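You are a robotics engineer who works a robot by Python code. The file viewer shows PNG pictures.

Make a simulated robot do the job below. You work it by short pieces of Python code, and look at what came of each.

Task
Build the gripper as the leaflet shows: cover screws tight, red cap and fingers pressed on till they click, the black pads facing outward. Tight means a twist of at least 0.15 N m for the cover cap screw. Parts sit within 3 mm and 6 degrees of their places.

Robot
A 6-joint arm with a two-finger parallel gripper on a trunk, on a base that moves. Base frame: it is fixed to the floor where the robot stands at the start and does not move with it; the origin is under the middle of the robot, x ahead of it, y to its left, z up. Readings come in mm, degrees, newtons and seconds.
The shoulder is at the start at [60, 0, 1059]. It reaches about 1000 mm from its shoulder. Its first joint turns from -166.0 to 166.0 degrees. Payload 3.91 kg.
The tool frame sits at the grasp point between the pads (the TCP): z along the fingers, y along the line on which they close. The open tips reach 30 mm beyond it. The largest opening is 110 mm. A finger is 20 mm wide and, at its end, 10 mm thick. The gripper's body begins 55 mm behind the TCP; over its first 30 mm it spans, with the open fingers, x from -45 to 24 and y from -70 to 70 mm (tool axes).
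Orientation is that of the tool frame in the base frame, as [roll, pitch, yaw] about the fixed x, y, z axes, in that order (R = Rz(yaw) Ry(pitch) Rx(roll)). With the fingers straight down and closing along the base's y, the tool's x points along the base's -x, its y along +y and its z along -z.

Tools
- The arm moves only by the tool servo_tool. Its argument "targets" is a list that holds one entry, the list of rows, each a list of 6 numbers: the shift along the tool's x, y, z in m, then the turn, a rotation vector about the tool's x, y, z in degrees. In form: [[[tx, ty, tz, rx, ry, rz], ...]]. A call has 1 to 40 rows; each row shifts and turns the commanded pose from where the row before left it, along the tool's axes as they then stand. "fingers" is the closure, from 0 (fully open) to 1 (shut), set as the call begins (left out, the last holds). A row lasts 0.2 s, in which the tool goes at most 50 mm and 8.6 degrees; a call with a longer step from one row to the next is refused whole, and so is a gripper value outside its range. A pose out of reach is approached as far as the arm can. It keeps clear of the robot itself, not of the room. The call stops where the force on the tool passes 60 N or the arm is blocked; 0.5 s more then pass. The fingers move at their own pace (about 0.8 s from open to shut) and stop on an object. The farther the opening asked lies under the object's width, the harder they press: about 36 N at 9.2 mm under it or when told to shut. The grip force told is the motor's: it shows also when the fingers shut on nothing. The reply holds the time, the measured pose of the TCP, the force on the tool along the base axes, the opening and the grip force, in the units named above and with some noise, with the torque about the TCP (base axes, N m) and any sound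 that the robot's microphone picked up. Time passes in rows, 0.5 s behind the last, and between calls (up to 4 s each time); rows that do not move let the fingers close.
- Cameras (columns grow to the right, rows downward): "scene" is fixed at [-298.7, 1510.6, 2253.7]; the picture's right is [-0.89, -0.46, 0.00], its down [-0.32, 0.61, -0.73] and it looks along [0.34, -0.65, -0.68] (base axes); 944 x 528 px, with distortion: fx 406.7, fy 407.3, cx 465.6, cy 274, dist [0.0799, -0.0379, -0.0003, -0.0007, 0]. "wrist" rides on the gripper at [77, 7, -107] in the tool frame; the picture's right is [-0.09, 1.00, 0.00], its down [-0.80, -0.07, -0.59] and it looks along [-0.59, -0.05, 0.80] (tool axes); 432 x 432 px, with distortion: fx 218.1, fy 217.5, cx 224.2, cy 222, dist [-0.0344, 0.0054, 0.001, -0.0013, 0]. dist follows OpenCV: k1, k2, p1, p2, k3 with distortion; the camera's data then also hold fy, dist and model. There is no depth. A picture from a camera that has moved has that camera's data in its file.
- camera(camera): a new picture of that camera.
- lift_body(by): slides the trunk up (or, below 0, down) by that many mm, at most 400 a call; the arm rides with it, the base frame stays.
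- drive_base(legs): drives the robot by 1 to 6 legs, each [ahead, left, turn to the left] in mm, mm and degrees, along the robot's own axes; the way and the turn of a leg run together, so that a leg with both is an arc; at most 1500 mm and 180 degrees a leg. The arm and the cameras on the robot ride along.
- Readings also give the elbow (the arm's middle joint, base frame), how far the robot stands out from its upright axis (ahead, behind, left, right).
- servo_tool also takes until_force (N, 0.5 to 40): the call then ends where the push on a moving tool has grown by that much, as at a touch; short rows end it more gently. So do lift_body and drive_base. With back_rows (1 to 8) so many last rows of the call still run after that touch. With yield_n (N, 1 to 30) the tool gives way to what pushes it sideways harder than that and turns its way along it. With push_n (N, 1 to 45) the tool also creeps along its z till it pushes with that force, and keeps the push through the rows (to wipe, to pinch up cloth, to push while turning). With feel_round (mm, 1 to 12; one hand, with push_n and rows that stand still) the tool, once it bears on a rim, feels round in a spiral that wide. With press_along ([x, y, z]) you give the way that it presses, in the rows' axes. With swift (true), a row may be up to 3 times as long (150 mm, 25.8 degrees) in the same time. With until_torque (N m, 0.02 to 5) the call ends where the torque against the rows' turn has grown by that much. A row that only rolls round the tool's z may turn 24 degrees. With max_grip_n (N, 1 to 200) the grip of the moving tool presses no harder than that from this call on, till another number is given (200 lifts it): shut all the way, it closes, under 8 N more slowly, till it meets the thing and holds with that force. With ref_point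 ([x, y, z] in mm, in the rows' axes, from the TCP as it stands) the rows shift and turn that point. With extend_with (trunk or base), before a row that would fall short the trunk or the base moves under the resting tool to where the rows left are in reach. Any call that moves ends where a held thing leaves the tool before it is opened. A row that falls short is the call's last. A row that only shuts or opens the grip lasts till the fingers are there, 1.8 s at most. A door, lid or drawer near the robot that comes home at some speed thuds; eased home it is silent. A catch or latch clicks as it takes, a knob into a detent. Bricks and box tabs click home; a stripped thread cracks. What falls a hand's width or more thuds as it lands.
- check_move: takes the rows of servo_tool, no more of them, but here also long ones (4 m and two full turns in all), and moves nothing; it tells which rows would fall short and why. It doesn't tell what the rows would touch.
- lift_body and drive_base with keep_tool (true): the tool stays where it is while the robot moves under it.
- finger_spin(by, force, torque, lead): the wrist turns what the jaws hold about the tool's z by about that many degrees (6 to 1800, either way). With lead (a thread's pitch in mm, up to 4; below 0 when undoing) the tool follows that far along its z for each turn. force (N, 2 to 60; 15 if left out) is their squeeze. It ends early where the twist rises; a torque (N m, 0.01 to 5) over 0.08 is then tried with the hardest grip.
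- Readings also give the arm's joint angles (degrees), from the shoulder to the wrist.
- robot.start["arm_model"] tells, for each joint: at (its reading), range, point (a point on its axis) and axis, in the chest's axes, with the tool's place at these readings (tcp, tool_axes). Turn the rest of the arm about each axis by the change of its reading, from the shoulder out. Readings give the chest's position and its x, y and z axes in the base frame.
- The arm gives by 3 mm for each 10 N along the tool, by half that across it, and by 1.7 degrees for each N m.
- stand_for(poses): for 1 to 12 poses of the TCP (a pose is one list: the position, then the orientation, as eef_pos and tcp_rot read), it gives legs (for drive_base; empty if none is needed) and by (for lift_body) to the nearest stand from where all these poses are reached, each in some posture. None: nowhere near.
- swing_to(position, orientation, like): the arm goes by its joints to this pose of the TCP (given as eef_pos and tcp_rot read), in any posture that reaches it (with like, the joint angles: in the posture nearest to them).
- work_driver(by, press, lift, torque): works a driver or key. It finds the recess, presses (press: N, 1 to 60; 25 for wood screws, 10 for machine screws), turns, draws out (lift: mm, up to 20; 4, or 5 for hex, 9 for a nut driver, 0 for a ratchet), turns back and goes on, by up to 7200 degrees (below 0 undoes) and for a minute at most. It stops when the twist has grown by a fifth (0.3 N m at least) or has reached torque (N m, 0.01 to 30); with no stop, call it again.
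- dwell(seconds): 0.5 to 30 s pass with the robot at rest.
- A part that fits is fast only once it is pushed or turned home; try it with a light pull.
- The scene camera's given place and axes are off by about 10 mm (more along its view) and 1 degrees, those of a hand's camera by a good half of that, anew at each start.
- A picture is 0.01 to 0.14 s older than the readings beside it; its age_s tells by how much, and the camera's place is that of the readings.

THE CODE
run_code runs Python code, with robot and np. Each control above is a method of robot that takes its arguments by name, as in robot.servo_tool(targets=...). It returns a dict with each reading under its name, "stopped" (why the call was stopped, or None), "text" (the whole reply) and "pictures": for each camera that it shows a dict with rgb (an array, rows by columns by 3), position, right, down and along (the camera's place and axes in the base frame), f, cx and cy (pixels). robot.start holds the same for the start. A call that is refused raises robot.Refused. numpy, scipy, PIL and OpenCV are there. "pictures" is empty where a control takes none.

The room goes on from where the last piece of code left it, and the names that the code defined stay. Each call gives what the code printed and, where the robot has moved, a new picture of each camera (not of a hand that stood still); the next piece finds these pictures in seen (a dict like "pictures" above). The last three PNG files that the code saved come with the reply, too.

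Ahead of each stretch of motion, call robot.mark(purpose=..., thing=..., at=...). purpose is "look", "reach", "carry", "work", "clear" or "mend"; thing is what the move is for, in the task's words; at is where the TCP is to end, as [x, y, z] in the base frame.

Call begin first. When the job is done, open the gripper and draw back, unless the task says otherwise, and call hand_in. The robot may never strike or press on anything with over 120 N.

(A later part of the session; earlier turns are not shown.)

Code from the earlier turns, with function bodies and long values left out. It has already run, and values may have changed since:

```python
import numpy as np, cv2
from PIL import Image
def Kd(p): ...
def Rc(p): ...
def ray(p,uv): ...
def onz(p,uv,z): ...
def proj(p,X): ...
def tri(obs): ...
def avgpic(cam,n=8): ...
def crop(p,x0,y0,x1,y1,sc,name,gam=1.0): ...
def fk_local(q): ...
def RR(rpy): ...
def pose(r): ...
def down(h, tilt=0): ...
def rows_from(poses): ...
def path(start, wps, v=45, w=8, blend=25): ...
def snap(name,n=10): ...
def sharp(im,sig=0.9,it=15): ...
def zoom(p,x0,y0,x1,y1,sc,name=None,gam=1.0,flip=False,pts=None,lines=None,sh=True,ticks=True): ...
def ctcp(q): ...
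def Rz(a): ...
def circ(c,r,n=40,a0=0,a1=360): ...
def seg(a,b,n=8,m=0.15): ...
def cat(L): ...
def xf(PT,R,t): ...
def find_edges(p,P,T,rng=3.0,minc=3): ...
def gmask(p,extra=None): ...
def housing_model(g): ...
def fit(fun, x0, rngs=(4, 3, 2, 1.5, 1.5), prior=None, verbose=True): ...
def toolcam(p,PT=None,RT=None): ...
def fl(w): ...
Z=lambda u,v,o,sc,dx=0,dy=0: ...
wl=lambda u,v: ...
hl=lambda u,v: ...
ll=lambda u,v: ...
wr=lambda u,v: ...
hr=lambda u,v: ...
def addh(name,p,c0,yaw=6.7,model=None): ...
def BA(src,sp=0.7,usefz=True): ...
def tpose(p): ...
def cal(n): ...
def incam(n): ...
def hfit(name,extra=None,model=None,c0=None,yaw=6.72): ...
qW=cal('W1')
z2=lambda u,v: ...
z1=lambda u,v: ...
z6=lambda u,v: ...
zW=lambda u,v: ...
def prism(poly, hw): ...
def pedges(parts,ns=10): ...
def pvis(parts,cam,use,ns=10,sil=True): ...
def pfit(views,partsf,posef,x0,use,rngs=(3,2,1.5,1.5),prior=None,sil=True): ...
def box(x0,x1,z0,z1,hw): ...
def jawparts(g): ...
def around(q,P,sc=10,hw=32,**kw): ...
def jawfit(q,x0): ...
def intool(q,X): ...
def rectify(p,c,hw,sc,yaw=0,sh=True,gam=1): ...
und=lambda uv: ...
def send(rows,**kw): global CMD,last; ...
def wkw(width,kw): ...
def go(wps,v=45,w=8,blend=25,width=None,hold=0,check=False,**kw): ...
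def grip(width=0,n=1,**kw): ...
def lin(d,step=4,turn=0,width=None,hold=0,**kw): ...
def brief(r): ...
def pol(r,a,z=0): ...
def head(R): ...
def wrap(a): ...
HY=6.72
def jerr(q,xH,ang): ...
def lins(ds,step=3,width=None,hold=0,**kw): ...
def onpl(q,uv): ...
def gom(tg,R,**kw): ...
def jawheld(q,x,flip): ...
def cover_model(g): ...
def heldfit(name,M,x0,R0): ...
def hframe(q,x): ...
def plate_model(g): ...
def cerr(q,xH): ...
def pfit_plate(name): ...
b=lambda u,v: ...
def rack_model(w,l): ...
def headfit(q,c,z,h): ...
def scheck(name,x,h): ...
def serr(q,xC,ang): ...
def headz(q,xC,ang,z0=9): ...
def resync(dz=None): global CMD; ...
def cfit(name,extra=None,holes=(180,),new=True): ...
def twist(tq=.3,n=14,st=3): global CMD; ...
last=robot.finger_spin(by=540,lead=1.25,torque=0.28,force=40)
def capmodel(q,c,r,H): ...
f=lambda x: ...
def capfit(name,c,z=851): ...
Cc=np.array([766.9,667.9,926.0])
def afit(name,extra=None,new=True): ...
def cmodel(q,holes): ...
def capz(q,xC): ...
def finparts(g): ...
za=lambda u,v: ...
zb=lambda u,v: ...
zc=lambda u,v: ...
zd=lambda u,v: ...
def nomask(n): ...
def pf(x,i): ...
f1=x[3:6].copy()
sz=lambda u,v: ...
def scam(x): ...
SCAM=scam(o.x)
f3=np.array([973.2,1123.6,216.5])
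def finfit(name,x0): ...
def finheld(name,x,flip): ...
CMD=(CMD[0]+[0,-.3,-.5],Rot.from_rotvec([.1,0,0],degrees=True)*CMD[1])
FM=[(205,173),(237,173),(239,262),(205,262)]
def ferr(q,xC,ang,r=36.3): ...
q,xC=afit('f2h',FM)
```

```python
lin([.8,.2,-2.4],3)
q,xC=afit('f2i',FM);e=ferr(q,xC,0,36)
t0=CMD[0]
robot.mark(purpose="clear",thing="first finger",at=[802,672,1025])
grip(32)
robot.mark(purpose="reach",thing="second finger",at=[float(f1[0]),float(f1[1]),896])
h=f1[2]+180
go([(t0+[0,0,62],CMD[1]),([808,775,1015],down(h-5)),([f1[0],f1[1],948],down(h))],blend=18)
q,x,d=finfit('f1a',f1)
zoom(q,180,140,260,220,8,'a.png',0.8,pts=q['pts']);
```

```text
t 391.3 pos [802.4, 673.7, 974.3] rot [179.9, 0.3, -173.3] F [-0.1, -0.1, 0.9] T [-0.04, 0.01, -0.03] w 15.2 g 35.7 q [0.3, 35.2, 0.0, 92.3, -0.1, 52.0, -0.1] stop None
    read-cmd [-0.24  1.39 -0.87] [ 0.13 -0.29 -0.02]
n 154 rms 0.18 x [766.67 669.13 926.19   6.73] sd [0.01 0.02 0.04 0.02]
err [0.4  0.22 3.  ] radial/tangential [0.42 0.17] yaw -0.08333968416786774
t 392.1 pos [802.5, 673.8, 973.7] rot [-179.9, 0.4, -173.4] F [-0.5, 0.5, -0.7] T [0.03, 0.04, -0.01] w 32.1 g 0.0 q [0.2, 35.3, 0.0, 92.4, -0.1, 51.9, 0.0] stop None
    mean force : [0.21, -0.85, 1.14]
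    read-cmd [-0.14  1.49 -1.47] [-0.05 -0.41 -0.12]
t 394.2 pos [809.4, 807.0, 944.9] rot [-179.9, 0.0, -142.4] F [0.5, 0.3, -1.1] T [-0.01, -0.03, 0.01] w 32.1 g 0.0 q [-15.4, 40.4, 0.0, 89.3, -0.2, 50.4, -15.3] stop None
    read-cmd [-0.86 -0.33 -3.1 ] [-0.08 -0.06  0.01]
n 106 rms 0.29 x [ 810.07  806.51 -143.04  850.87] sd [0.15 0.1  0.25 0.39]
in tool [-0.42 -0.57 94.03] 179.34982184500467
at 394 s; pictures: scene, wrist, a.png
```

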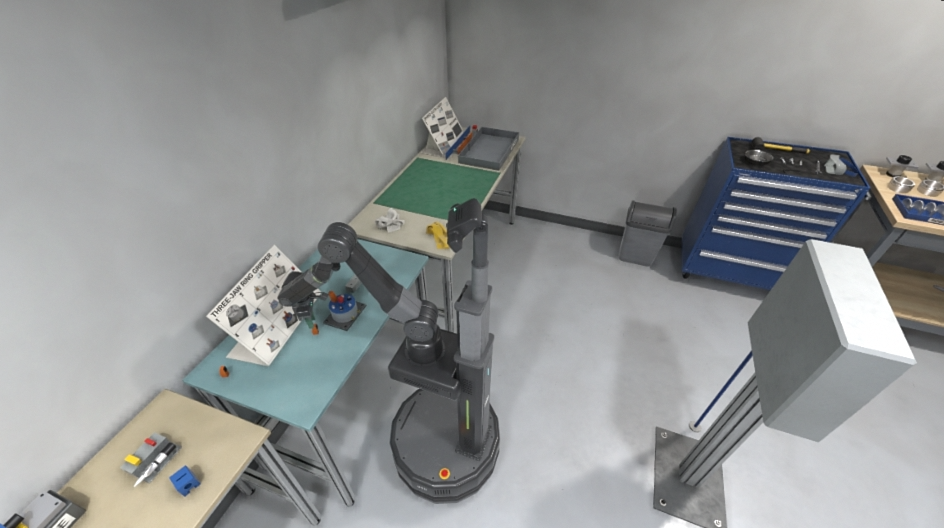

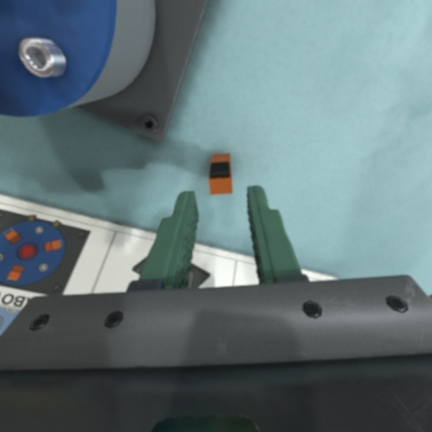

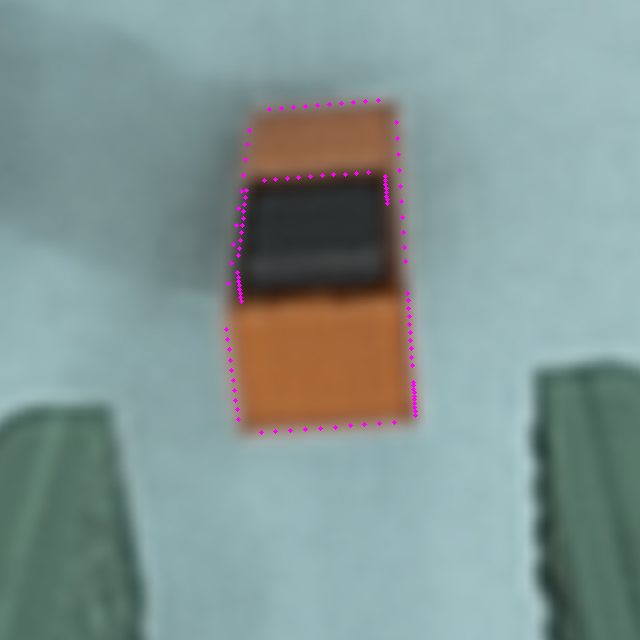

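```python
CMD=(CMD[0]+[-.4,.2,-1.2],CMD[1])
go([(CMD[0]+[.4,-.2,-50.3],down(37.4))],v=25,blend=8)
q,x,d=finfit('f1b',x)
if abs(d[0])<2.5 and abs(d[1])<2:
    grip();FT=finheld('f1c',[d[0],0,d[2]],180)
```

```text
t 395.2 pos [812.1, 807.9, 894.9] rot [-179.9, -0.1, -142.5] F [0.2, -0.4, -0.3] T [0.01, 0.02, -0.02] w 32.1 g 0.0 q [-15.3, 45.8, 0.0, 90.0, -0.2, 44.1, -15.3] stop None
    read-cmd [ 1.84  0.57 -1.6 ] [-0.14  0.02  0.1 ]
n 91 rms 0.28 x [ 809.75  807.12 -142.12  850.69] sd [0.11 0.08 0.36 0.19]
in tool [ 2.24  0.9  44.21] -179.6339893930138
t 396.0 pos [812.7, 806.8, 895.2] rot [-179.9, -0.2, -142.5] F [0.6, 0.4, 0.0] T [-0.03, -0.02, -0.02] w 15.2 g 36.2 q [-15.1, 45.8, 0.0, 89.9, -0.2, 44.3, -15.4] stop None
    mean force : [-0.22, -0.13, -0.04]
    read-cmd [ 2.44 -0.53 -1.3 ] [-0.2  0.1  0.1]
n 46 rms 0.16 x [ 1.83 -0.05 44.56 -0.49] sd [0.07 0.03 0.16 0.08]
at 396 s; pictures: scene, wrist, a.png
```

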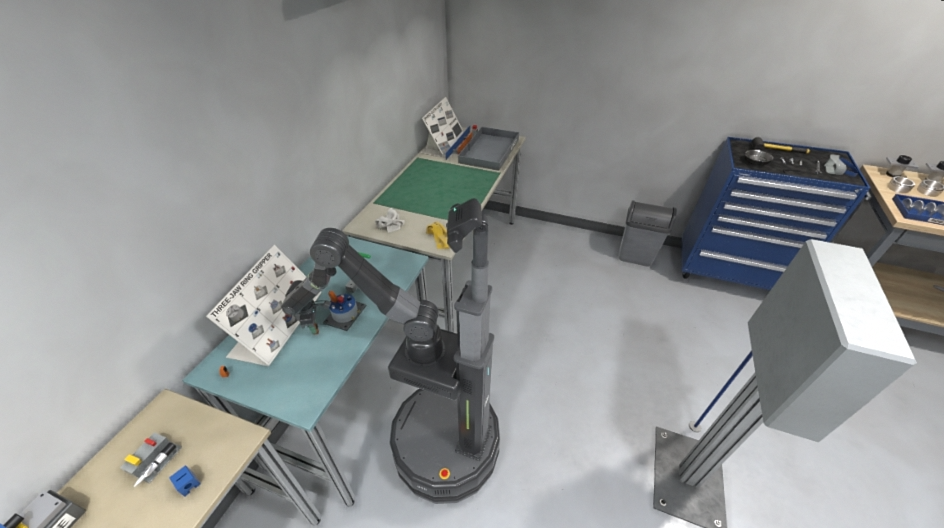

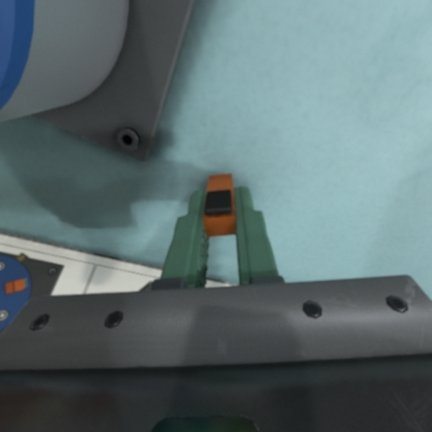

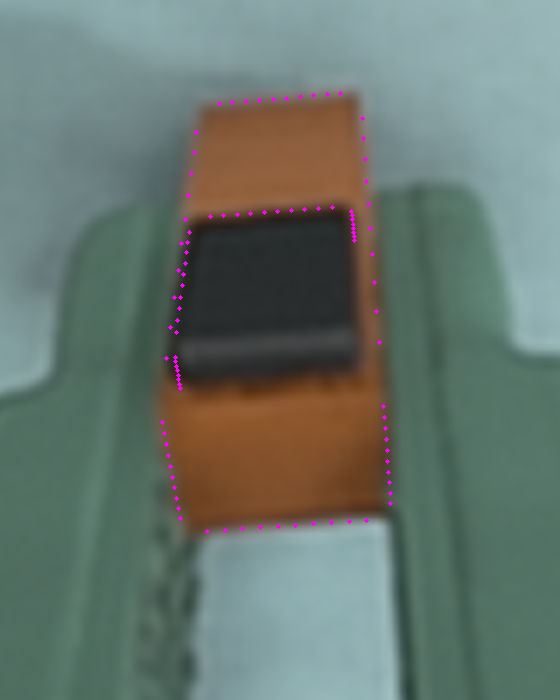

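```python
CMD=(CMD[0]+[.7,0,-.5],CMD[1]);t0=CMD[0];FT[0]=1.95
Rg=down(HY+60);tg=Cc+pol(36.4,HY+240,22)-Rg.apply(FT[:3])
robot.mark(purpose="carry",thing="second finger",at=[float(tg[0]),float(tg[1]),974])
go([(t0+[-4,-3,85],down(42)),([748,725,1024],down(60)),(tg+[-2,3,26],Rg),(tg,Rg)],v=40,blend=16,hold=1)
FM=[(203,171),(237,171),(239,240),(201,240)]
q,xC=afit('f1d',FM);e=ferr(q,xC,240,36)
zoom(q,130,110,310,280,5,'a.png',0.8,pts=q['pts'])
ims=[]
for n,a in(('f2i',120),('f2i',240),('s2i',240)):
    q_,x_=afit(n,None,False);im=rectify(q_,x_[:3]+pol(36,x_[3]+a,14.5),16,14,yaw=x_[3]+a,gam=.6).copy();cv2.rectangle(im,(224-84,224-57),(224+84,224+57),(255,0,255),1);ims.append(im)
Image.fromarray(np.hstack(ims)).save('b.png')
```

```text
t 398.4 pos [753.4, 635.4, 993.0] rot [-180.0, 0.3, -113.5] F [0.0, 0.7, 0.2] T [-0.01, 0.03, -0.02] w 15.2 g 36.4 q [4.8, 28.8, 0.0, 99.2, 0.4, 51.7, -64.7] stop None
    read-cmd [ 0.16 -0.88  0.44] [ 0.28 -0.12 -0.22]
n 85 rms 0.16 x [767.67 667.5  926.75   6.7 ] sd [0.03 0.04 0.07 0.05]
err [-0.66 -0.65 21.69] radial/tangential [ 0.85 -0.35] yaw -0.20285279079087104
n 154 rms 0.18 x [766.67 669.13 926.19   6.73] sd [0.01 0.02 0.04 0.02]
n 154 rms 0.18 x [766.67 669.13 926.19   6.73] sd [0.01 0.02 0.04 0.02]
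n 104 rms 0.13 x [766.89 666.32 925.06   6.7 ] sd [0.01 0.01 0.03 0.05]
at 398 s; pictures: scene, wrist, a.png, b.png
```

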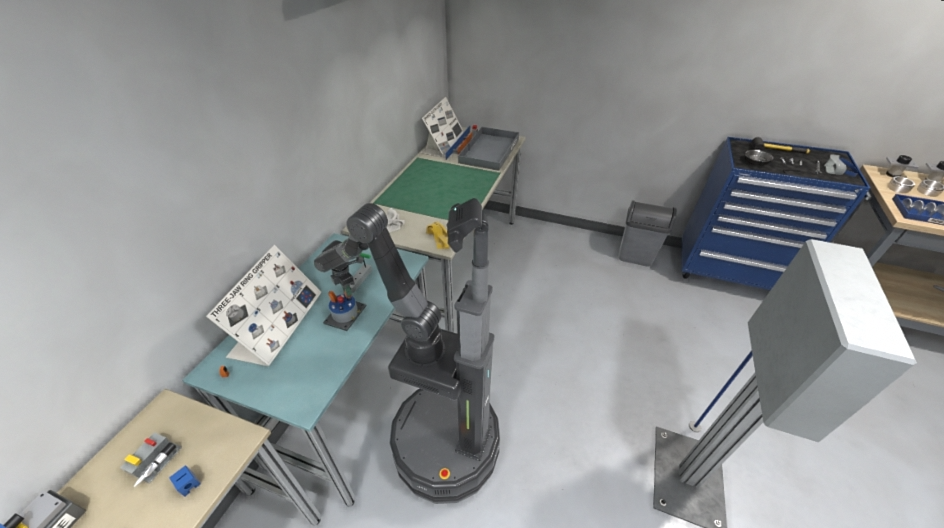

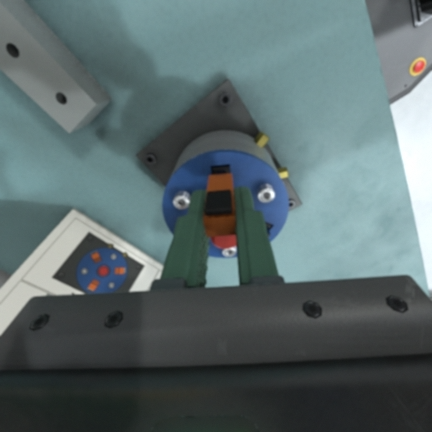

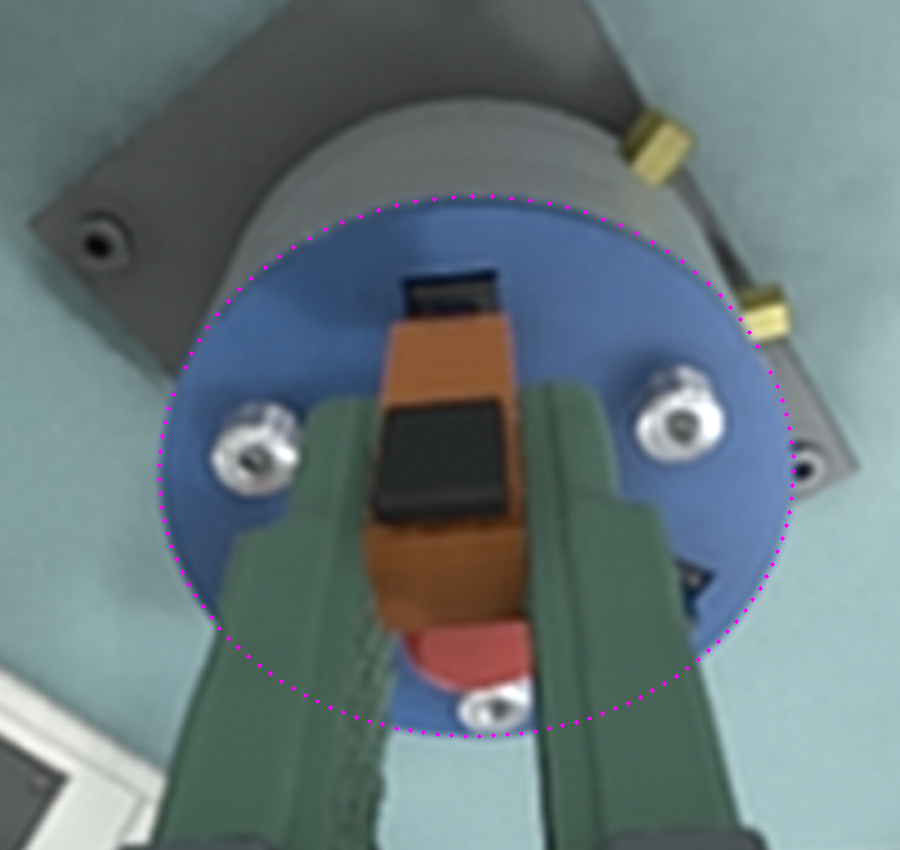

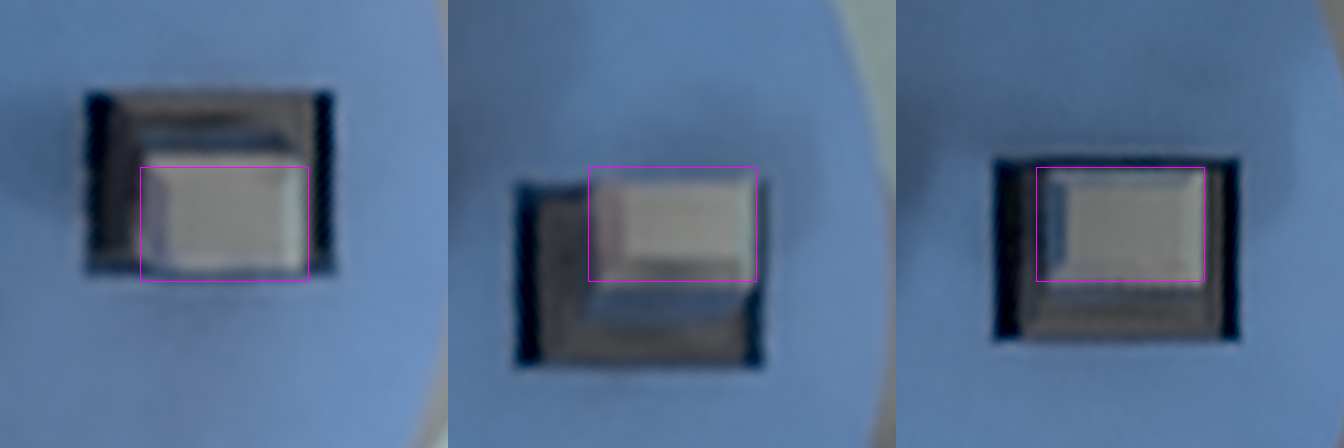

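```python
lins([[.25,.4,-3],[0,0,-15.5]],2,until_force=8)
q,xC=afit('f1e',FM);e=ferr(q,xC,240,36)
zoom(q,180,150,260,260,6,'a.png',0.8);
```

```text
t 400.7 pos [752.0, 636.7, 976.1] rot [-179.9, 0.3, -113.5] F [1.8, -0.9, -0.4] T [-0.03, -0.09, -0.03] w 15.2 g 36.1 q [4.6, 30.6, 0.0, 100.3, 0.3, 48.8, -64.5] stop None
    read-cmd [-1.49  0.02  2.04] [ 0.24 -0.21 -0.22]
n 86 rms 0.18 x [766.4  667.97 927.4    6.7 ] sd [0.03 0.03 0.06 0.06]
err [-0.75  0.14  4.14] radial/tangential [ 0.17 -0.74] yaw -0.15584697328620223
at 401 s; pictures: scene, wrist, a.png
```

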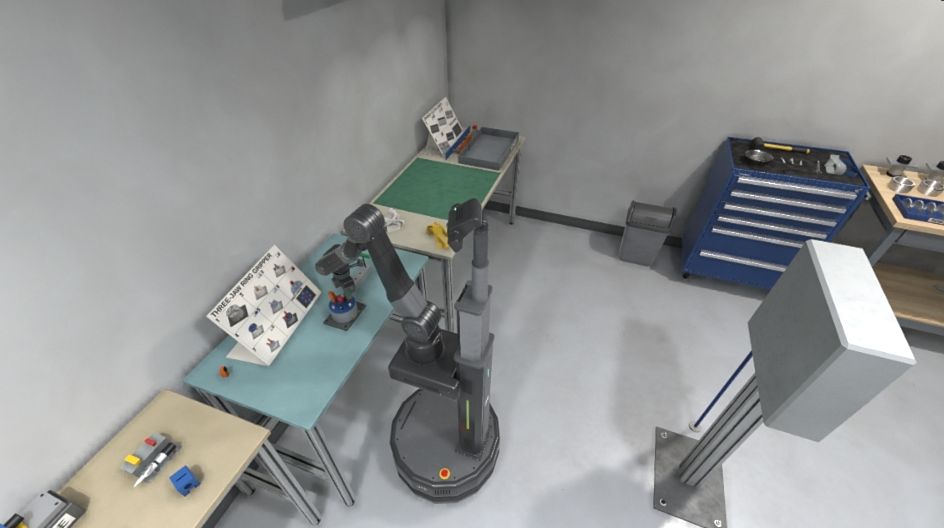

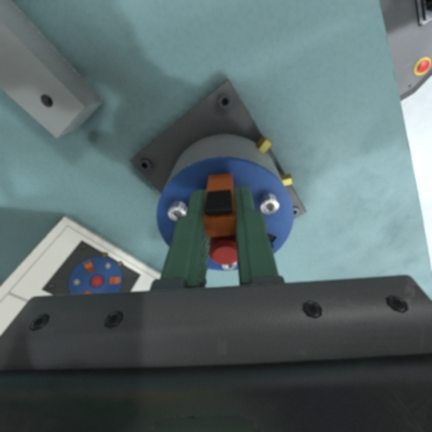

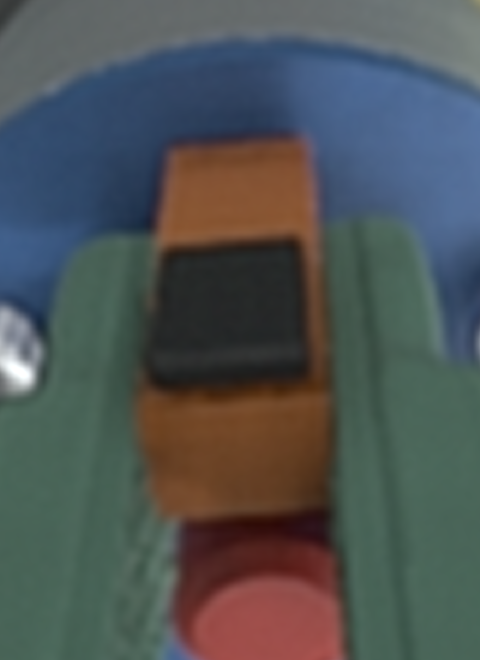

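```python
robot.mark(purpose="work",thing="second finger",at=[753,636.5,974])
r=lins([[.4,-.1,-1],[0,0,-12]],1.5,until_force=25)
q,xC=afit('f1f',FM);e=ferr(q,xC,240,36)
if 'heard' in r:
    lin([0,0,2.8],1.4,hold=3)
    q,xC=afit('f1g',FM);e=ferr(q,xC,240,36)
zoom(q,180,150,260,260,6,'a.png',0.8);
```

```text
t 403.0 pos [754.6, 635.9, 973.2] rot [-179.8, 0.1, -113.5] F [-0.1, 0.8, 2.1] T [0.01, 0.03, -0.02] w 15.2 g 35.7 q [4.5, 30.9, 0.0, 100.2, -0.1, 48.7, -64.1] stop stopped in row 9: the force on the tool changed by as much as was asked; the commanded pose now lies on the row's line, as far along as the tool got
    heard : snap
    read-cmd [ 1.09 -0.77  0.04] [ 0.01 -0.22 -0.22]
n 86 rms 0.17 x [767.94 667.4  925.82   6.7 ] sd [0.02 0.03 0.06 0.06]
err [ 0.31 -0.27  2.82] radial/tangential [0.12 0.39] yaw -0.19047991242936746
t 404.0 pos [753.8, 636.8, 974.3] rot [-179.8, 0.0, -113.5] F [1.9, -1.1, -6.0] T [-0.08, -0.03, -0.01] w 15.2 g 36.1 q [4.3, 30.7, 0.0, 100.4, -0.3, 48.6, -63.9] stop None
    mean force : [1.29, -0.67, -6.07]
    read-cmd [ 0.29  0.13 -1.66] [-0.08 -0.18 -0.22]
n 85 rms 0.15 x [767.92 667.84 926.42   6.7 ] sd [0.02 0.03 0.05 0.05]
err [-0.46  0.07  3.33] radial/tangential [ 0.11 -0.45] yaw -0.18406609396777185
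at 404 s; pictures: scene, wrist, a.png
```

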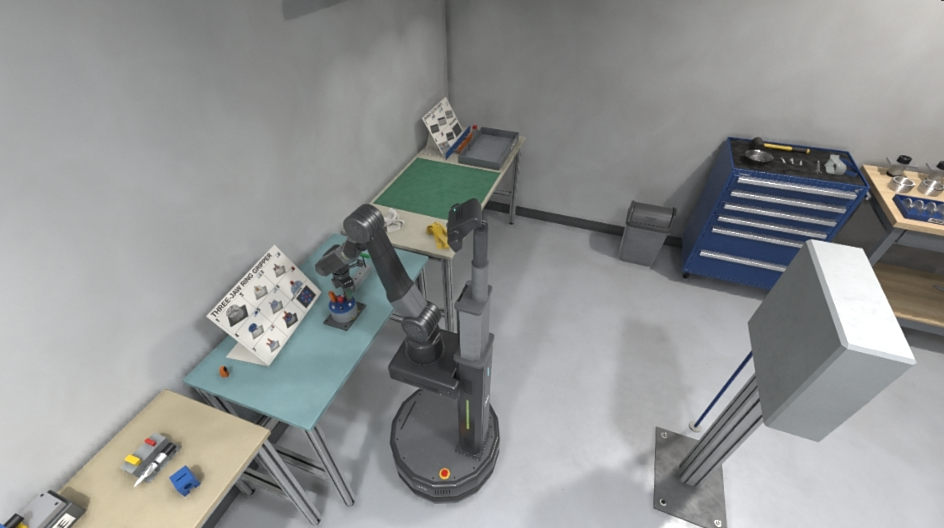

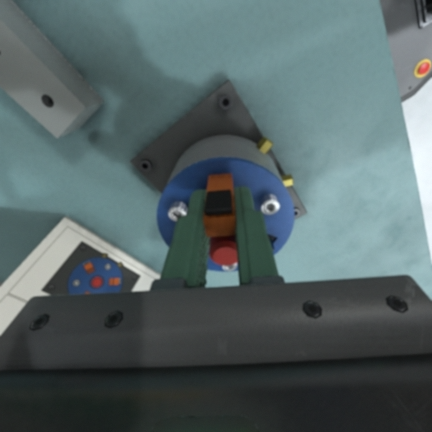

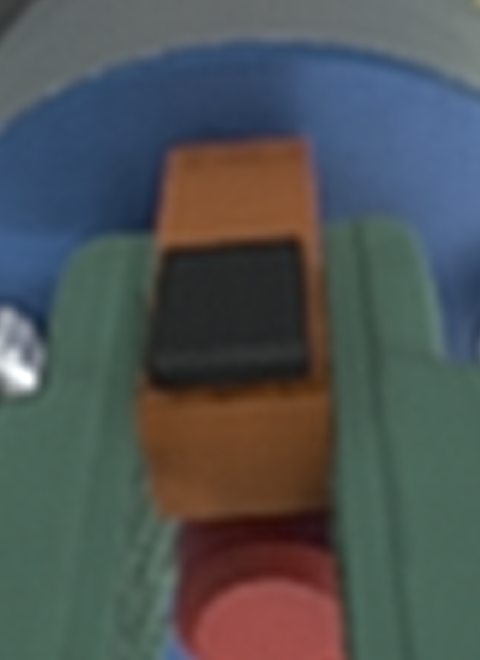

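```python
BL=tri([(cal('j3a'),(310,116.5)),(cal('j3b'),(336,124.5)),(qW,(416.5,169))]);print(BL);BL=BL[0]
BR=np.array([959.55,610.36,853.96]);TRc=np.array([1112.94,644.18,1114.21])
ew=(BL-BR);ew[2]=0;Wd=np.linalg.norm(ew);ew/=Wd;eu=TRc-BR;eu-=ew*(eu@ew);Lu=np.linalg.norm(eu);eu/=Lu;en=np.cross(ew,eu)
print(Wd,Lu,BL+eu*Lu,proj(SCAM,[BL+eu*Lu,BL]),'foot',onz(SCAM,(170+280/5-.4,220+686/5-.4),852)-BL)
def gpts(w):
    B=[((-10,10),(-w/2-17,w/2+17),(-55,30)),((-45,24),(-73,73),(-110,-55)),((45,105),(-15,30),(-135,-80))]
    P=[np.stack(np.meshgrid(*[np.linspace(a,b,9) for a,b in bb]),-1).reshape(-1,3) for bb in B]
    P+=[circ([0,0,z],48,24)[0] for z in np.linspace(-250,-110,12)];return np.concatenate(P)
def clear(t,R,w=32):
    X=R.apply(gpts(w))+t-BR;a=X@ew;b=X@eu;return np.sqrt((a-np.clip(a,0,Wd))**2+(b-np.clip(b,0,Lu))**2+(X@en)**2).min()
for z in(896,915,940,960,1000): print(z,clear(np.array([973.2,1123.6,z]),down(36.5)))
t0=CMD[0]
wp=[(t0+[0,0,58],CMD[1]),([745,760,1035],down(52)),([800,1085,965],down(36.5)),([945,1128,942],down(36.5))]
wp2=[([973.2,1123.6,940],down(36.5)),([973.2,1123.6,896],down(36.5))]
print([int(clear(*p_)) for p_ in path(CMD,wp+wp2,blend=20)])
go(wp+wp2,blend=20,check=True)
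```

```text
(array([ 855.21, 1018.05,  858.27]), [array([-0.5,  0. ]), array([1.8, 0.6]), array([-0. , -0.4])])
420.8276903529555 303.9318876737486 [1007.29 1056.97 1118.52] [[204.38 315.56]
 [268.79 364.92]] foot [189.64  46.82  -6.27]
896 25.087142730562917
915 25.03033715556708
940 22.080035170156457
960 13.227524031354761
1000 0.331027903839356
[183, 195, 211, 207, 202, 192, 174, 155, 137, 118, 99, 80, 66, 44, 25, 9, 5, 25, 25]
18 every row is in reach
at 404 s; pictures: scene, wrist
```

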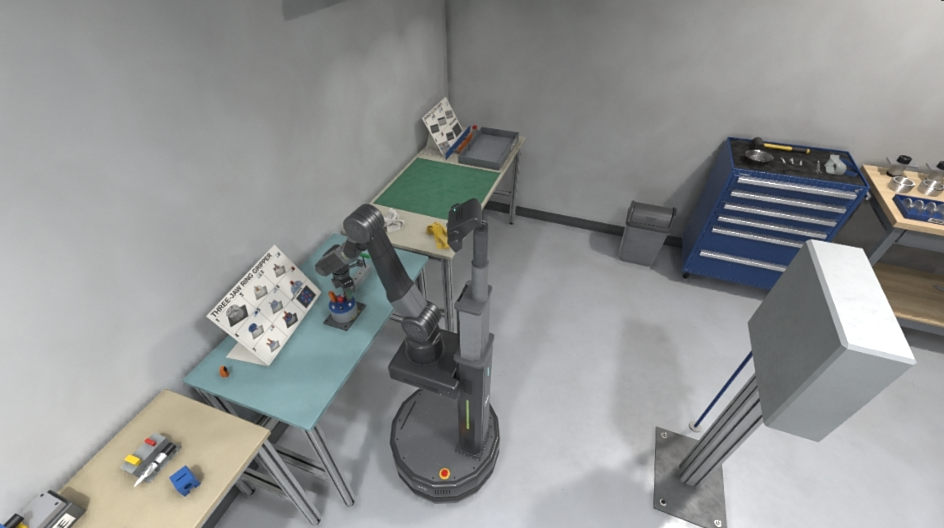

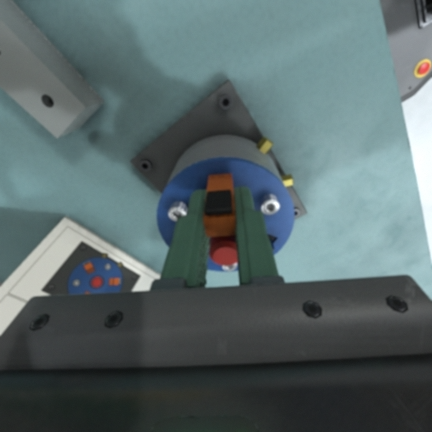

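```python
wp=[(t0+[0,0,58],CMD[1]),([740,760,1035],down(52)),([790,1110,960],down(30)),([930,1162,941],down(25)),([962,1145,941],down(30)),([973.2,1124,941],down(36.5))]
P_=path(CMD,wp,v=10,w=2,blend=12);print([int(clear(*p_)) for p_ in P_[-32:]])
go(wp,blend=12,check=True)
for y in(1140,1150,1160): print(y,[[int(clear(np.array([x_,y,941.]),down(h))) for x_ in(880,900,920,940,960)] for h in(15,36.5)])
```

```text
[87, 85, 82, 80, 78, 77, 77, 77, 73, 68, 63, 58, 55, 52, 51, 49, 48, 46, 45, 44, 43, 43, 43, 41, 35, 29, 23, 20, 18, 20, 22, 21]
18 every row is in reach
1140 [[39, 34, 29, 23, 18], [41, 30, 25, 20, 21]]
1150 [[49, 43, 38, 33, 28], [49, 40, 35, 30, 30]]
1160 [[58, 53, 48, 43, 38], [57, 49, 44, 39, 40]]
at 404 s; pictures: scene, wrist
```

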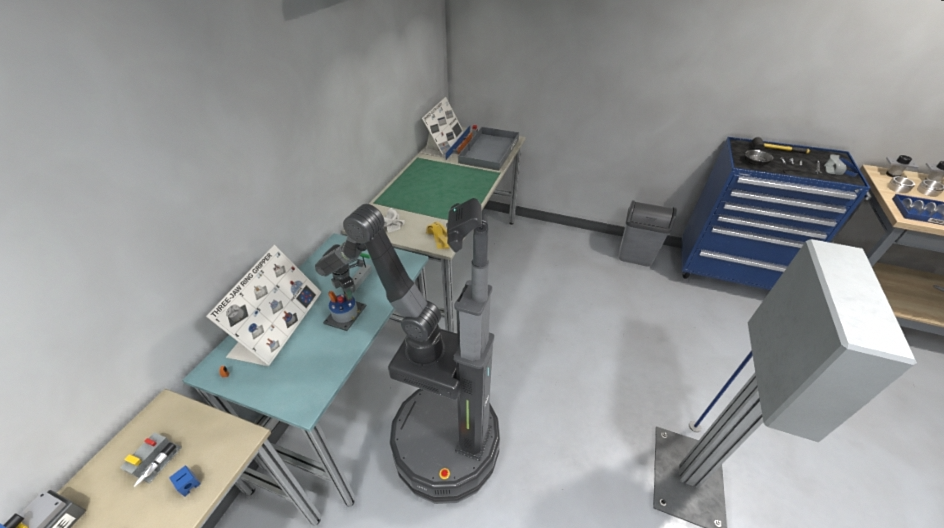

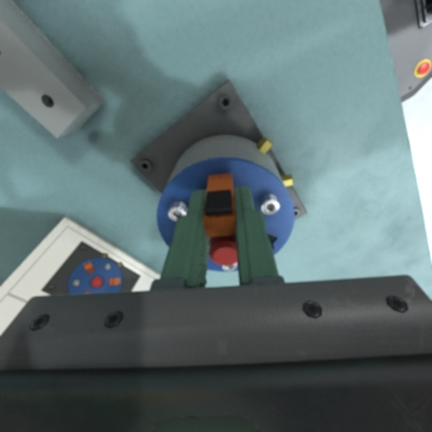

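```python
lin([0,0,-2.3],3)
robot.mark(purpose="clear",thing="second finger",at=[753,636,1032])
grip(32)
robot.mark(purpose="reach",thing="third finger",at=[973,1124,896])
wp=[(t0+[0,0,60],CMD[1]),([738,760,1035],down(52)),([790,1110,960],down(36.5)),([945,1156,941],down(36.5))]
go(wp,blend=18)
q,x,d=finfit('f3a',f3)
zoom(q,0,0,432,290,3,'a.png',0.8,pts=q['pts'],lines=[BL+np.outer(np.linspace(0,170,10),eu)]);
```

```text
t 404.6 pos [754.3, 637.6, 973.7] rot [-179.8, 0.1, -113.5] F [0.3, -0.2, -1.5] T [0.03, -0.03, 0.02] w 15.2 g 35.9 q [4.4, 31.0, 0.0, 100.2, -0.1, 48.7, -64.1] stop None
    read-cmd [0.79 0.93 0.04] [ 0.01 -0.22 -0.22]
t 405.3 pos [754.1, 637.0, 975.1] rot [-179.9, 0.1, -113.5] F [0.5, -0.3, 0.5] T [0.0, 0.0, 0.02] w 31.8 g 0.1 q [4.4, 30.9, 0.0, 100.2, -0.1, 48.8, -64.1] stop None
    mean force : [-0.17, 0.11, -0.81]
    read-cmd [0.59 0.33 1.44] [ 0.05 -0.13 -0.22]
t 409.2 pos [945.1, 1155.7, 942.2] rot [-179.7, 0.0, -143.4] F [-0.6, 0.2, 0.3] T [0.04, -0.01, -0.02] w 31.8 g 0.1 q [-35.7, 76.5, 0.0, 14.9, -0.2, 88.3, 6.0] stop None
    read-cmd [ 0.1 -0.3  1.2] [-0.24 -0.18  0.1 ]
n 84 rms 0.17 x [ 973.55 1121.6   212.86  851.72] sd [0.11 0.03 0.2  0.19]
in tool [ -2.44 -43.96  90.67] 176.25002986119193
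at 409 s; pictures: scene, wrist, a.png
```

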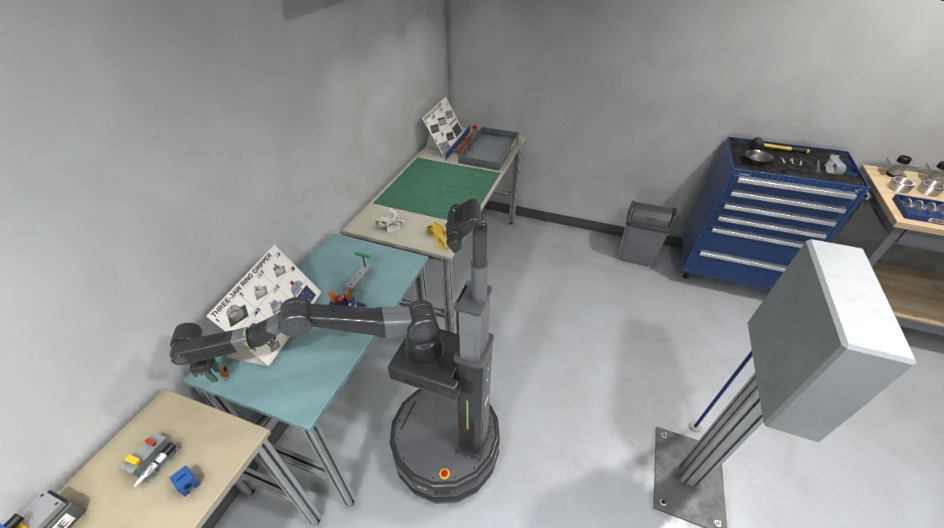

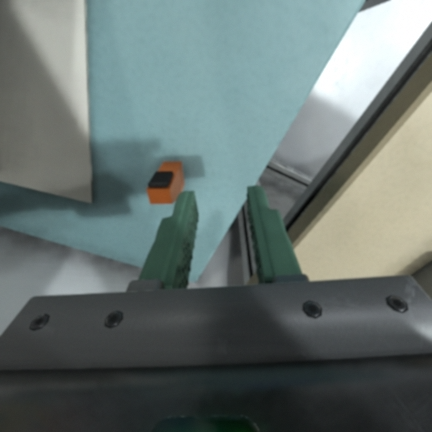

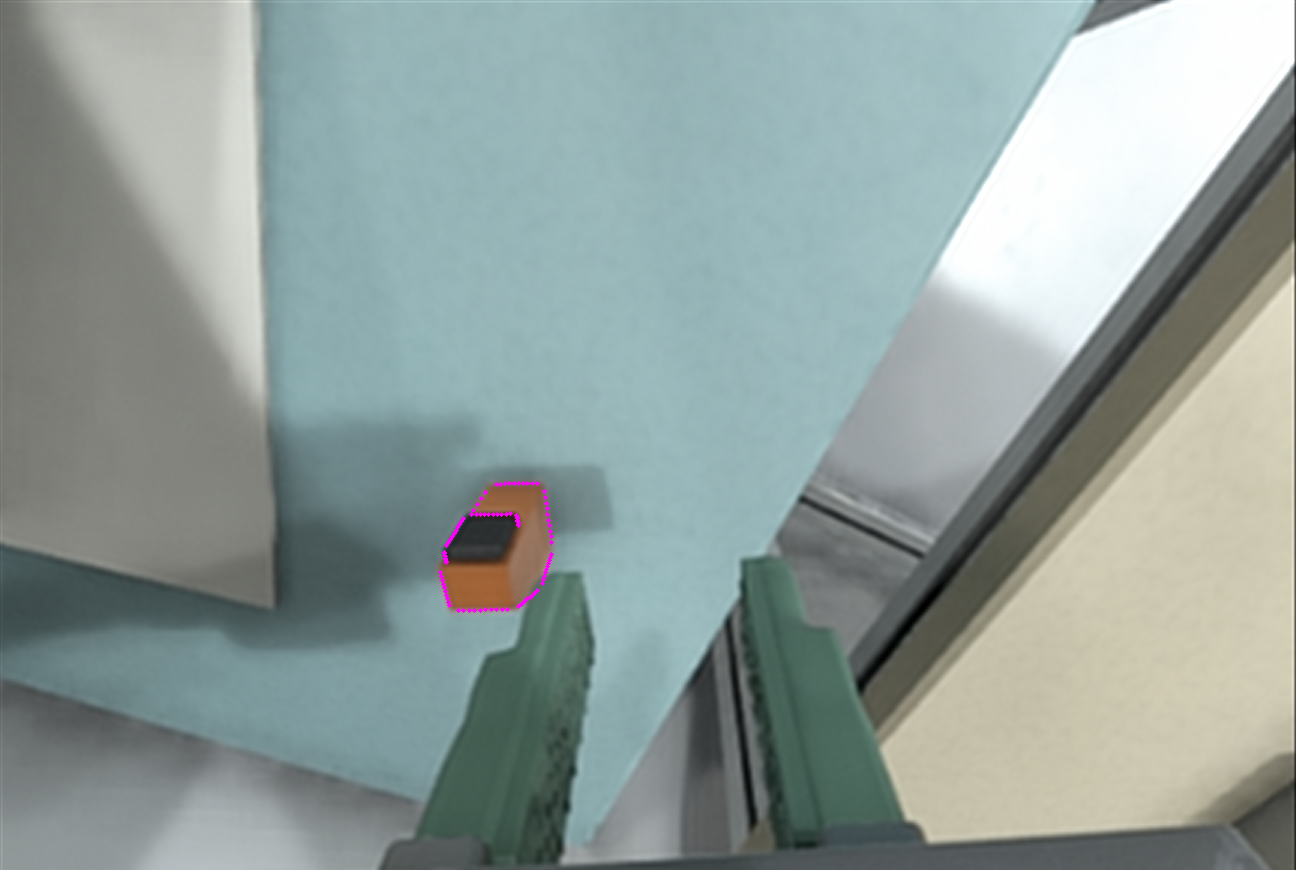

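```python
print([(onz(q,uv,853)-BR)@ew-Wd for uv in[(86,2),(91.5,202)]])
Rg=down(32.9);wp=[([966,1140,939],down(34)),([973.6,1122,938],Rg),([973.6,1122,896],Rg)]
cl=[int(clear(*p_)) for p_ in path(CMD,wp,v=5,blend=4)];print(cl)
if min(cl)>=12:
    go(wp,v=5,blend=4,until_force=5)
    q,x,d=finfit('f3b',x)
    if not last['stopped'] and abs(d[0])<2.8 and abs(d[1])<2:
        grip();FT=finheld('f3c',[d[0],0,d[2]],180)
```

```text
[np.float64(0.045048342784923534), np.float64(-2.370325699443356)]
[35, 34, 31, 28, 26, 24, 23, 21, 20, 19, 20, 20, 22, 23, 23, 23, 23, 23, 23, 23, 23]
t 414.4 pos [973.1, 1123.4, 897.6] rot [179.9, 0.2, -147.1] F [0.8, 0.7, -0.2] T [-0.01, -0.02, -0.02] w 31.8 g 0.0 q [-32.4, 79.9, 0.0, 14.8, 0.1, 84.9, 6.2] stop None
    read-cmd [-0.5  1.4  1.6] [ 0.19 -0.11  0.  ]
n 90 rms 0.25 x [ 972.16 1122.18  212.48  851.52] sd [0.1  0.06 0.29 0.17]
in tool [ 1.58 -0.62 46.08] 179.58218217079315
t 415.2 pos [973.2, 1123.2, 897.3] rot [179.9, 0.2, -147.1] F [0.6, -0.7, 0.0] T [0.02, -0.01, 0.01] w 15.2 g 35.9 q [-32.4, 79.9, 0.0, 14.7, 0.1, 85.0, 6.2] stop None
    mean force : [0.25, -0.13, 0.47]
    read-cmd [-0.4  1.2  1.3] [ 0.19 -0.11  0.  ]
n 46 rms 0.21 x [ 2.14  0.1  45.48 -0.19] sd [0.1  0.04 0.21 0.11]
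at 415 s; pictures: scene, wrist, a.png
```

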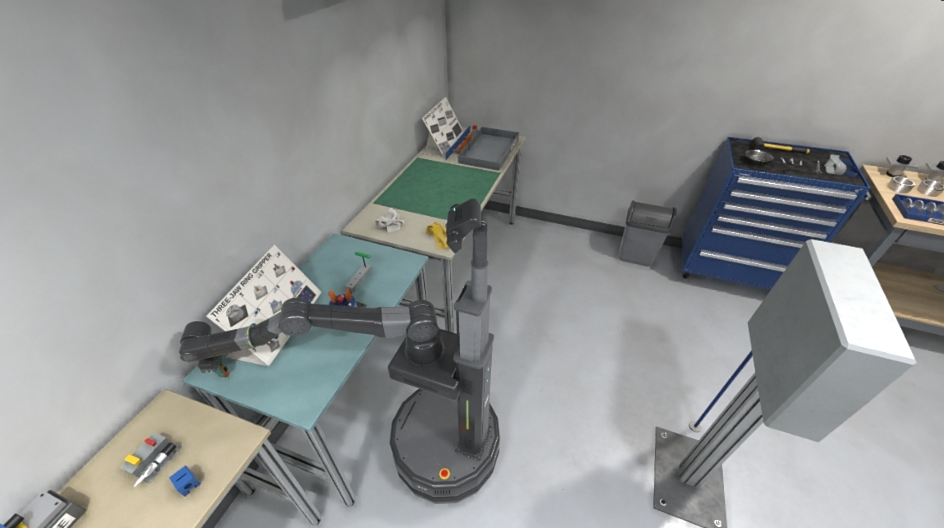

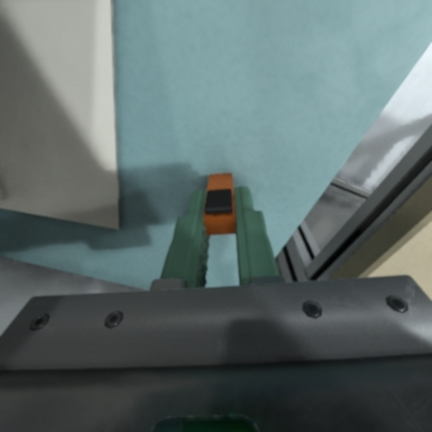

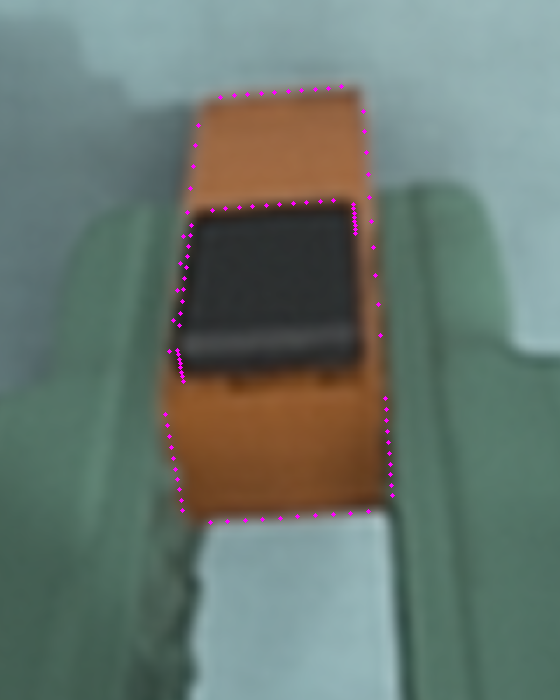

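```python
CMD=(CMD[0]+[0,.3,.6],CMD[1]);t0=CMD[0];FT[:3]=[2.0,0,45.7]
Rg=down(HY-60);tg=Cc+pol(36.1,HY+120,22)+pol(.4,HY+210)-Rg.apply(FT[:3])
wp=[(t0+[-1,2,18],CMD[1]),([945,1157,920],CMD[1]),([785,1112,945],down(22)),([715,790,1005],down(-48)),(tg+[-4,6,8],Rg),(tg,Rg)]
cl=[int(clear(*p_,w=16)) for p_ in path(CMD,wp,v=40,blend=14)];print(cl)
robot.mark(purpose="carry",thing="third finger",at=[float(tg[0]),float(tg[1]),975])
go(wp,v=40,blend=14,hold=1)
q,xC=afit('f3d',FM);e=ferr(q,xC,120,36)
FT2=finheld('f3d2',list(FT[:3]),180)
zoom(q,130,110,310,280,5,'a.png',0.8,pts=q['pts']);
```

```text
[23, 29, 34, 34, 41, 48, 65, 82, 94, 106, 115, 127, 139, 153, 167, 183, 196, 195, 193, 187]
t 420.3 pos [744.6, 694.8, 994.7] rot [179.6, -0.2, 126.8] F [0.1, -0.8, -0.3] T [-0.01, 0.02, -0.01] w 15.2 g 35.4 q [-3.5, 27.5, 0.0, 100.9, 0.4, 51.3, 63.3] stop None
    read-cmd [-1.59 -0.19  1.  ] [ 0.4  -0.2   0.08]
n 77 rms 0.22 x [766.55 668.37 926.1    6.7 ] sd [0.05 0.04 0.12 0.07]
err [-1.49 -0.51 22.91] radial/tangential [0.48 1.5 ] yaw 0.07181008000438283
n 51 rms 0.22 x [ 2.95  0.13 44.84  0.38] sd [0.12 0.04 0.26 0.11]
at 420 s; pictures: scene, wrist, a.png
```

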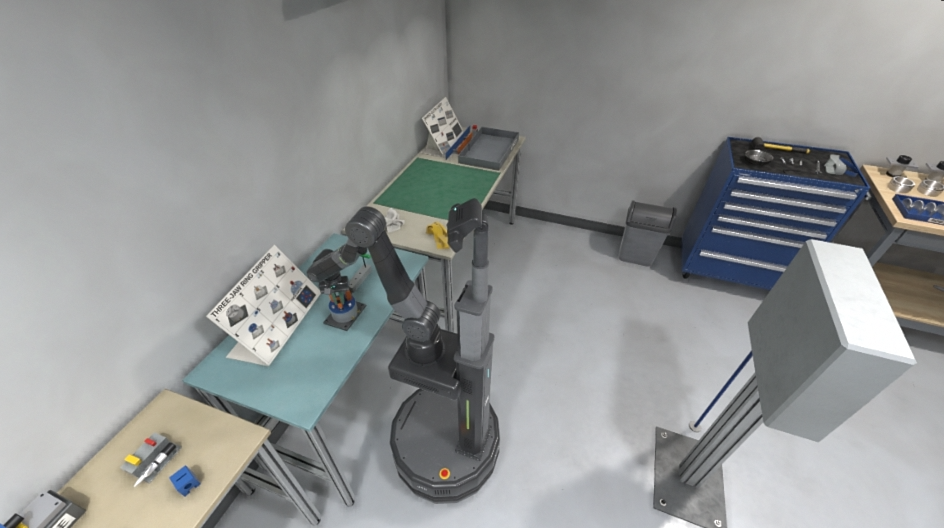

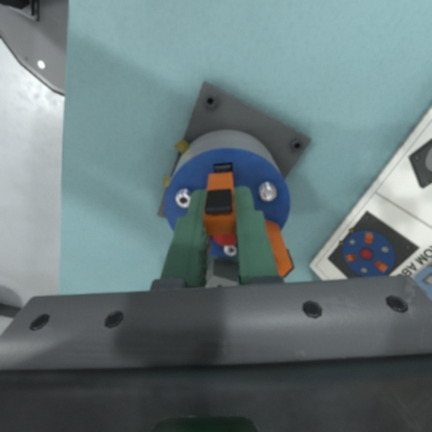

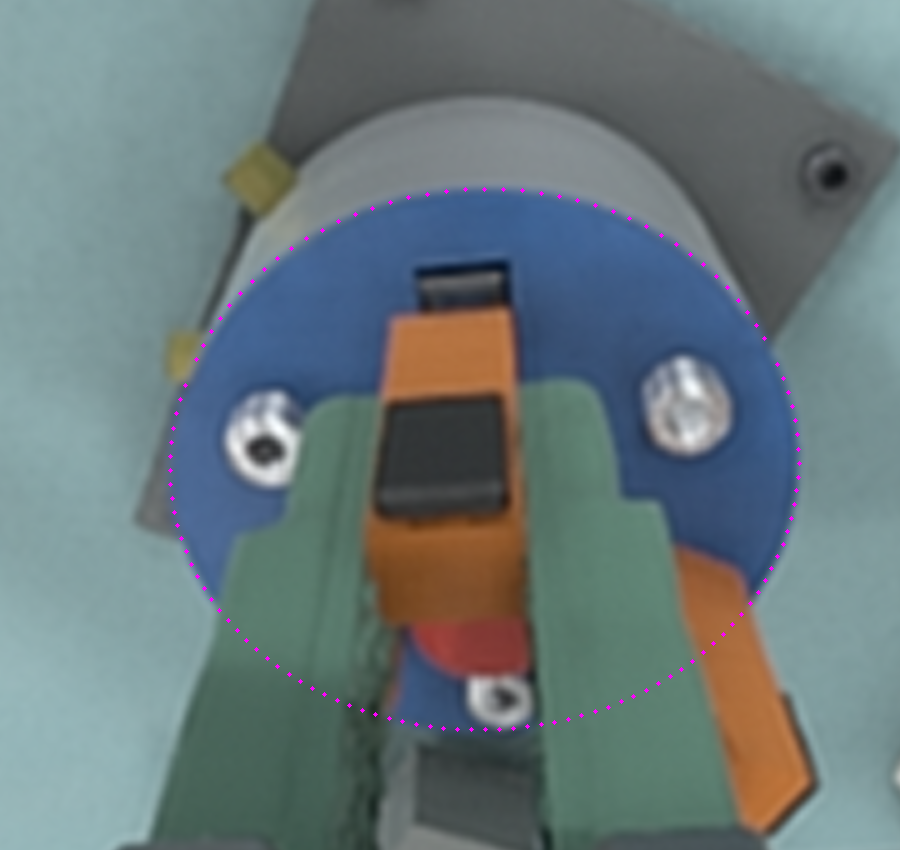

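```python
FT[:3]=[2.3,0,45.4]
lins([[.95,.15,-3],[0,0,-16]],2,until_force=8)
q,xC=afit('f3e',FM);e=ferr(q,xC,120,36)
zoom(q,180,150,260,260,6,'a.png',0.8);
```

```text
t 422.7 pos [747.0, 695.6, 973.9] rot [179.6, -0.3, 126.7] F [-0.4, 0.6, 1.8] T [-0.01, 0.02, 0.0] w 15.2 g 35.8 q [-3.5, 29.9, 0.0, 101.6, 0.5, 48.3, 63.2] stop None
    heard : snap
    read-cmd [-0.14  0.46 -0.8 ] [ 0.48 -0.14 -0.02]
n 79 rms 0.21 x [766.84 668.95 925.08   6.7 ] sd [0.04 0.04 0.09 0.07]
err [ 0.39 -0.02  3.43] radial/tangential [-0.25 -0.3 ] yaw 0.06406789517430411
at 423 s; pictures: scene, wrist, a.png
```

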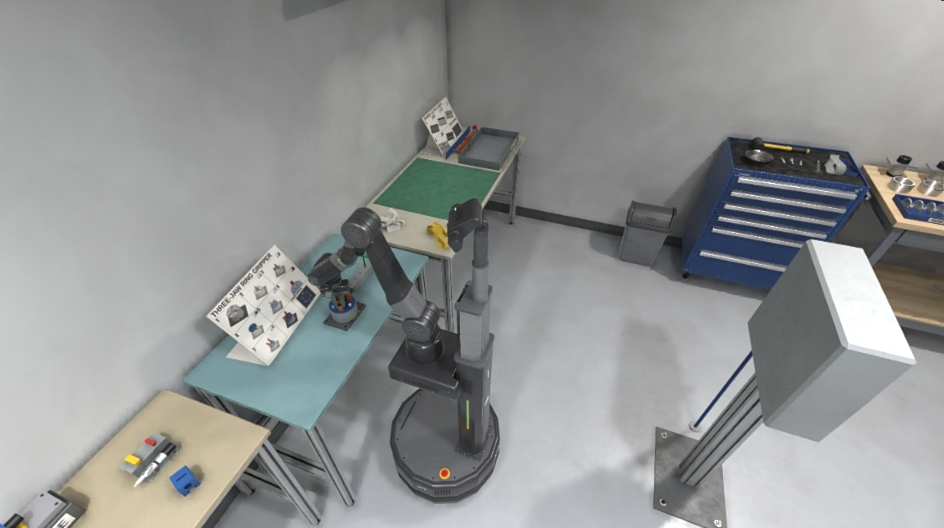

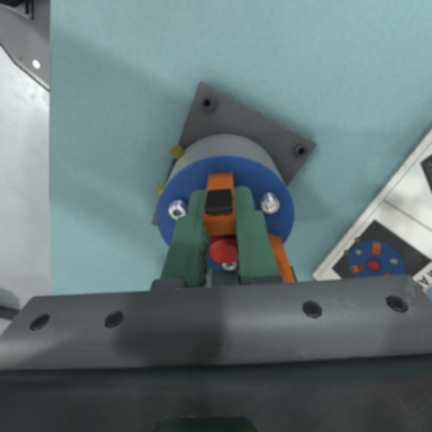

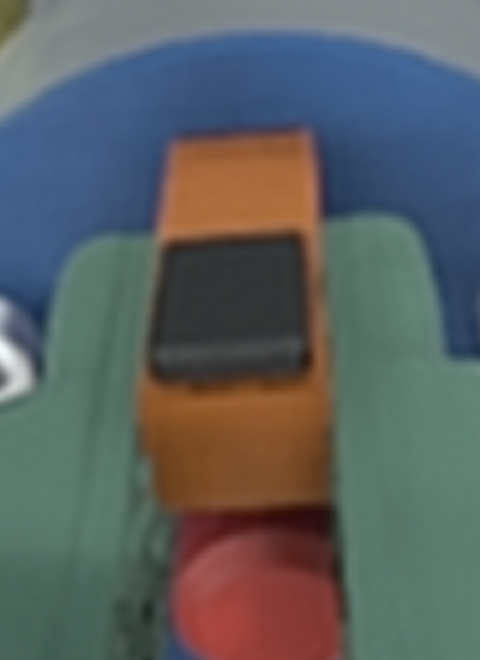

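```python
robot.mark(purpose="work",thing="third finger",at=[747,695.5,974])
lin([0,0,-9],1.5,until_force=18)
q,xC=afit('f3f',FM);e=ferr(q,xC,120,36)
dz=pose(last)[0][2]-CMD[0][2]
lin([0,0,max(dz,0)+2.8],2,hold=3)
q,xC=afit('f3g',FM);e=ferr(q,xC,120,36)
```

```text
t 424.5 pos [747.4, 696.1, 973.7] rot [-180.0, 0.1, 126.7] F [-0.5, -0.4, 1.9] T [-0.07, 0.08, 0.02] w 15.2 g 36.0 q [-3.8, 30.0, 0.0, 101.6, -0.2, 48.3, 63.9] stop stopped in row 6: the force on the tool changed by as much as was asked; the commanded pose now lies on the row's line, as far along as the tool got
    read-cmd [0.26 0.96 0.  ] [-0.08 -0.06 -0.02]
n 82 rms 0.21 x [766.85 668.93 925.04   6.7 ] sd [0.04 0.04 0.08 0.07]
err [0.71 0.06 3.25] radial/tangential [-0.38 -0.61] yaw 0.055381011400385205
t 425.5 pos [746.0, 695.4, 974.6] rot [-180.0, 0.1, 126.7] F [-0.9, 0.1, -4.9] T [-0.03, 0.09, 0.0] w 15.2 g 35.7 q [-3.7, 29.9, 0.0, 101.5, -0.1, 48.5, 63.8] stop None
    mean force : [-1.28, -0.16, -4.33]
    read-cmd [-1.14  0.26 -1.9 ] [-0.08 -0.06 -0.02]
n 81 rms 0.23 x [765.2  668.63 925.53   6.7 ] sd [0.04 0.04 0.09 0.08]
err [ 0.99 -0.34  3.67] radial/tangential [-0.86 -0.6 ] yaw 0.019495698195896694
at 426 s; pictures: scene, wrist
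```

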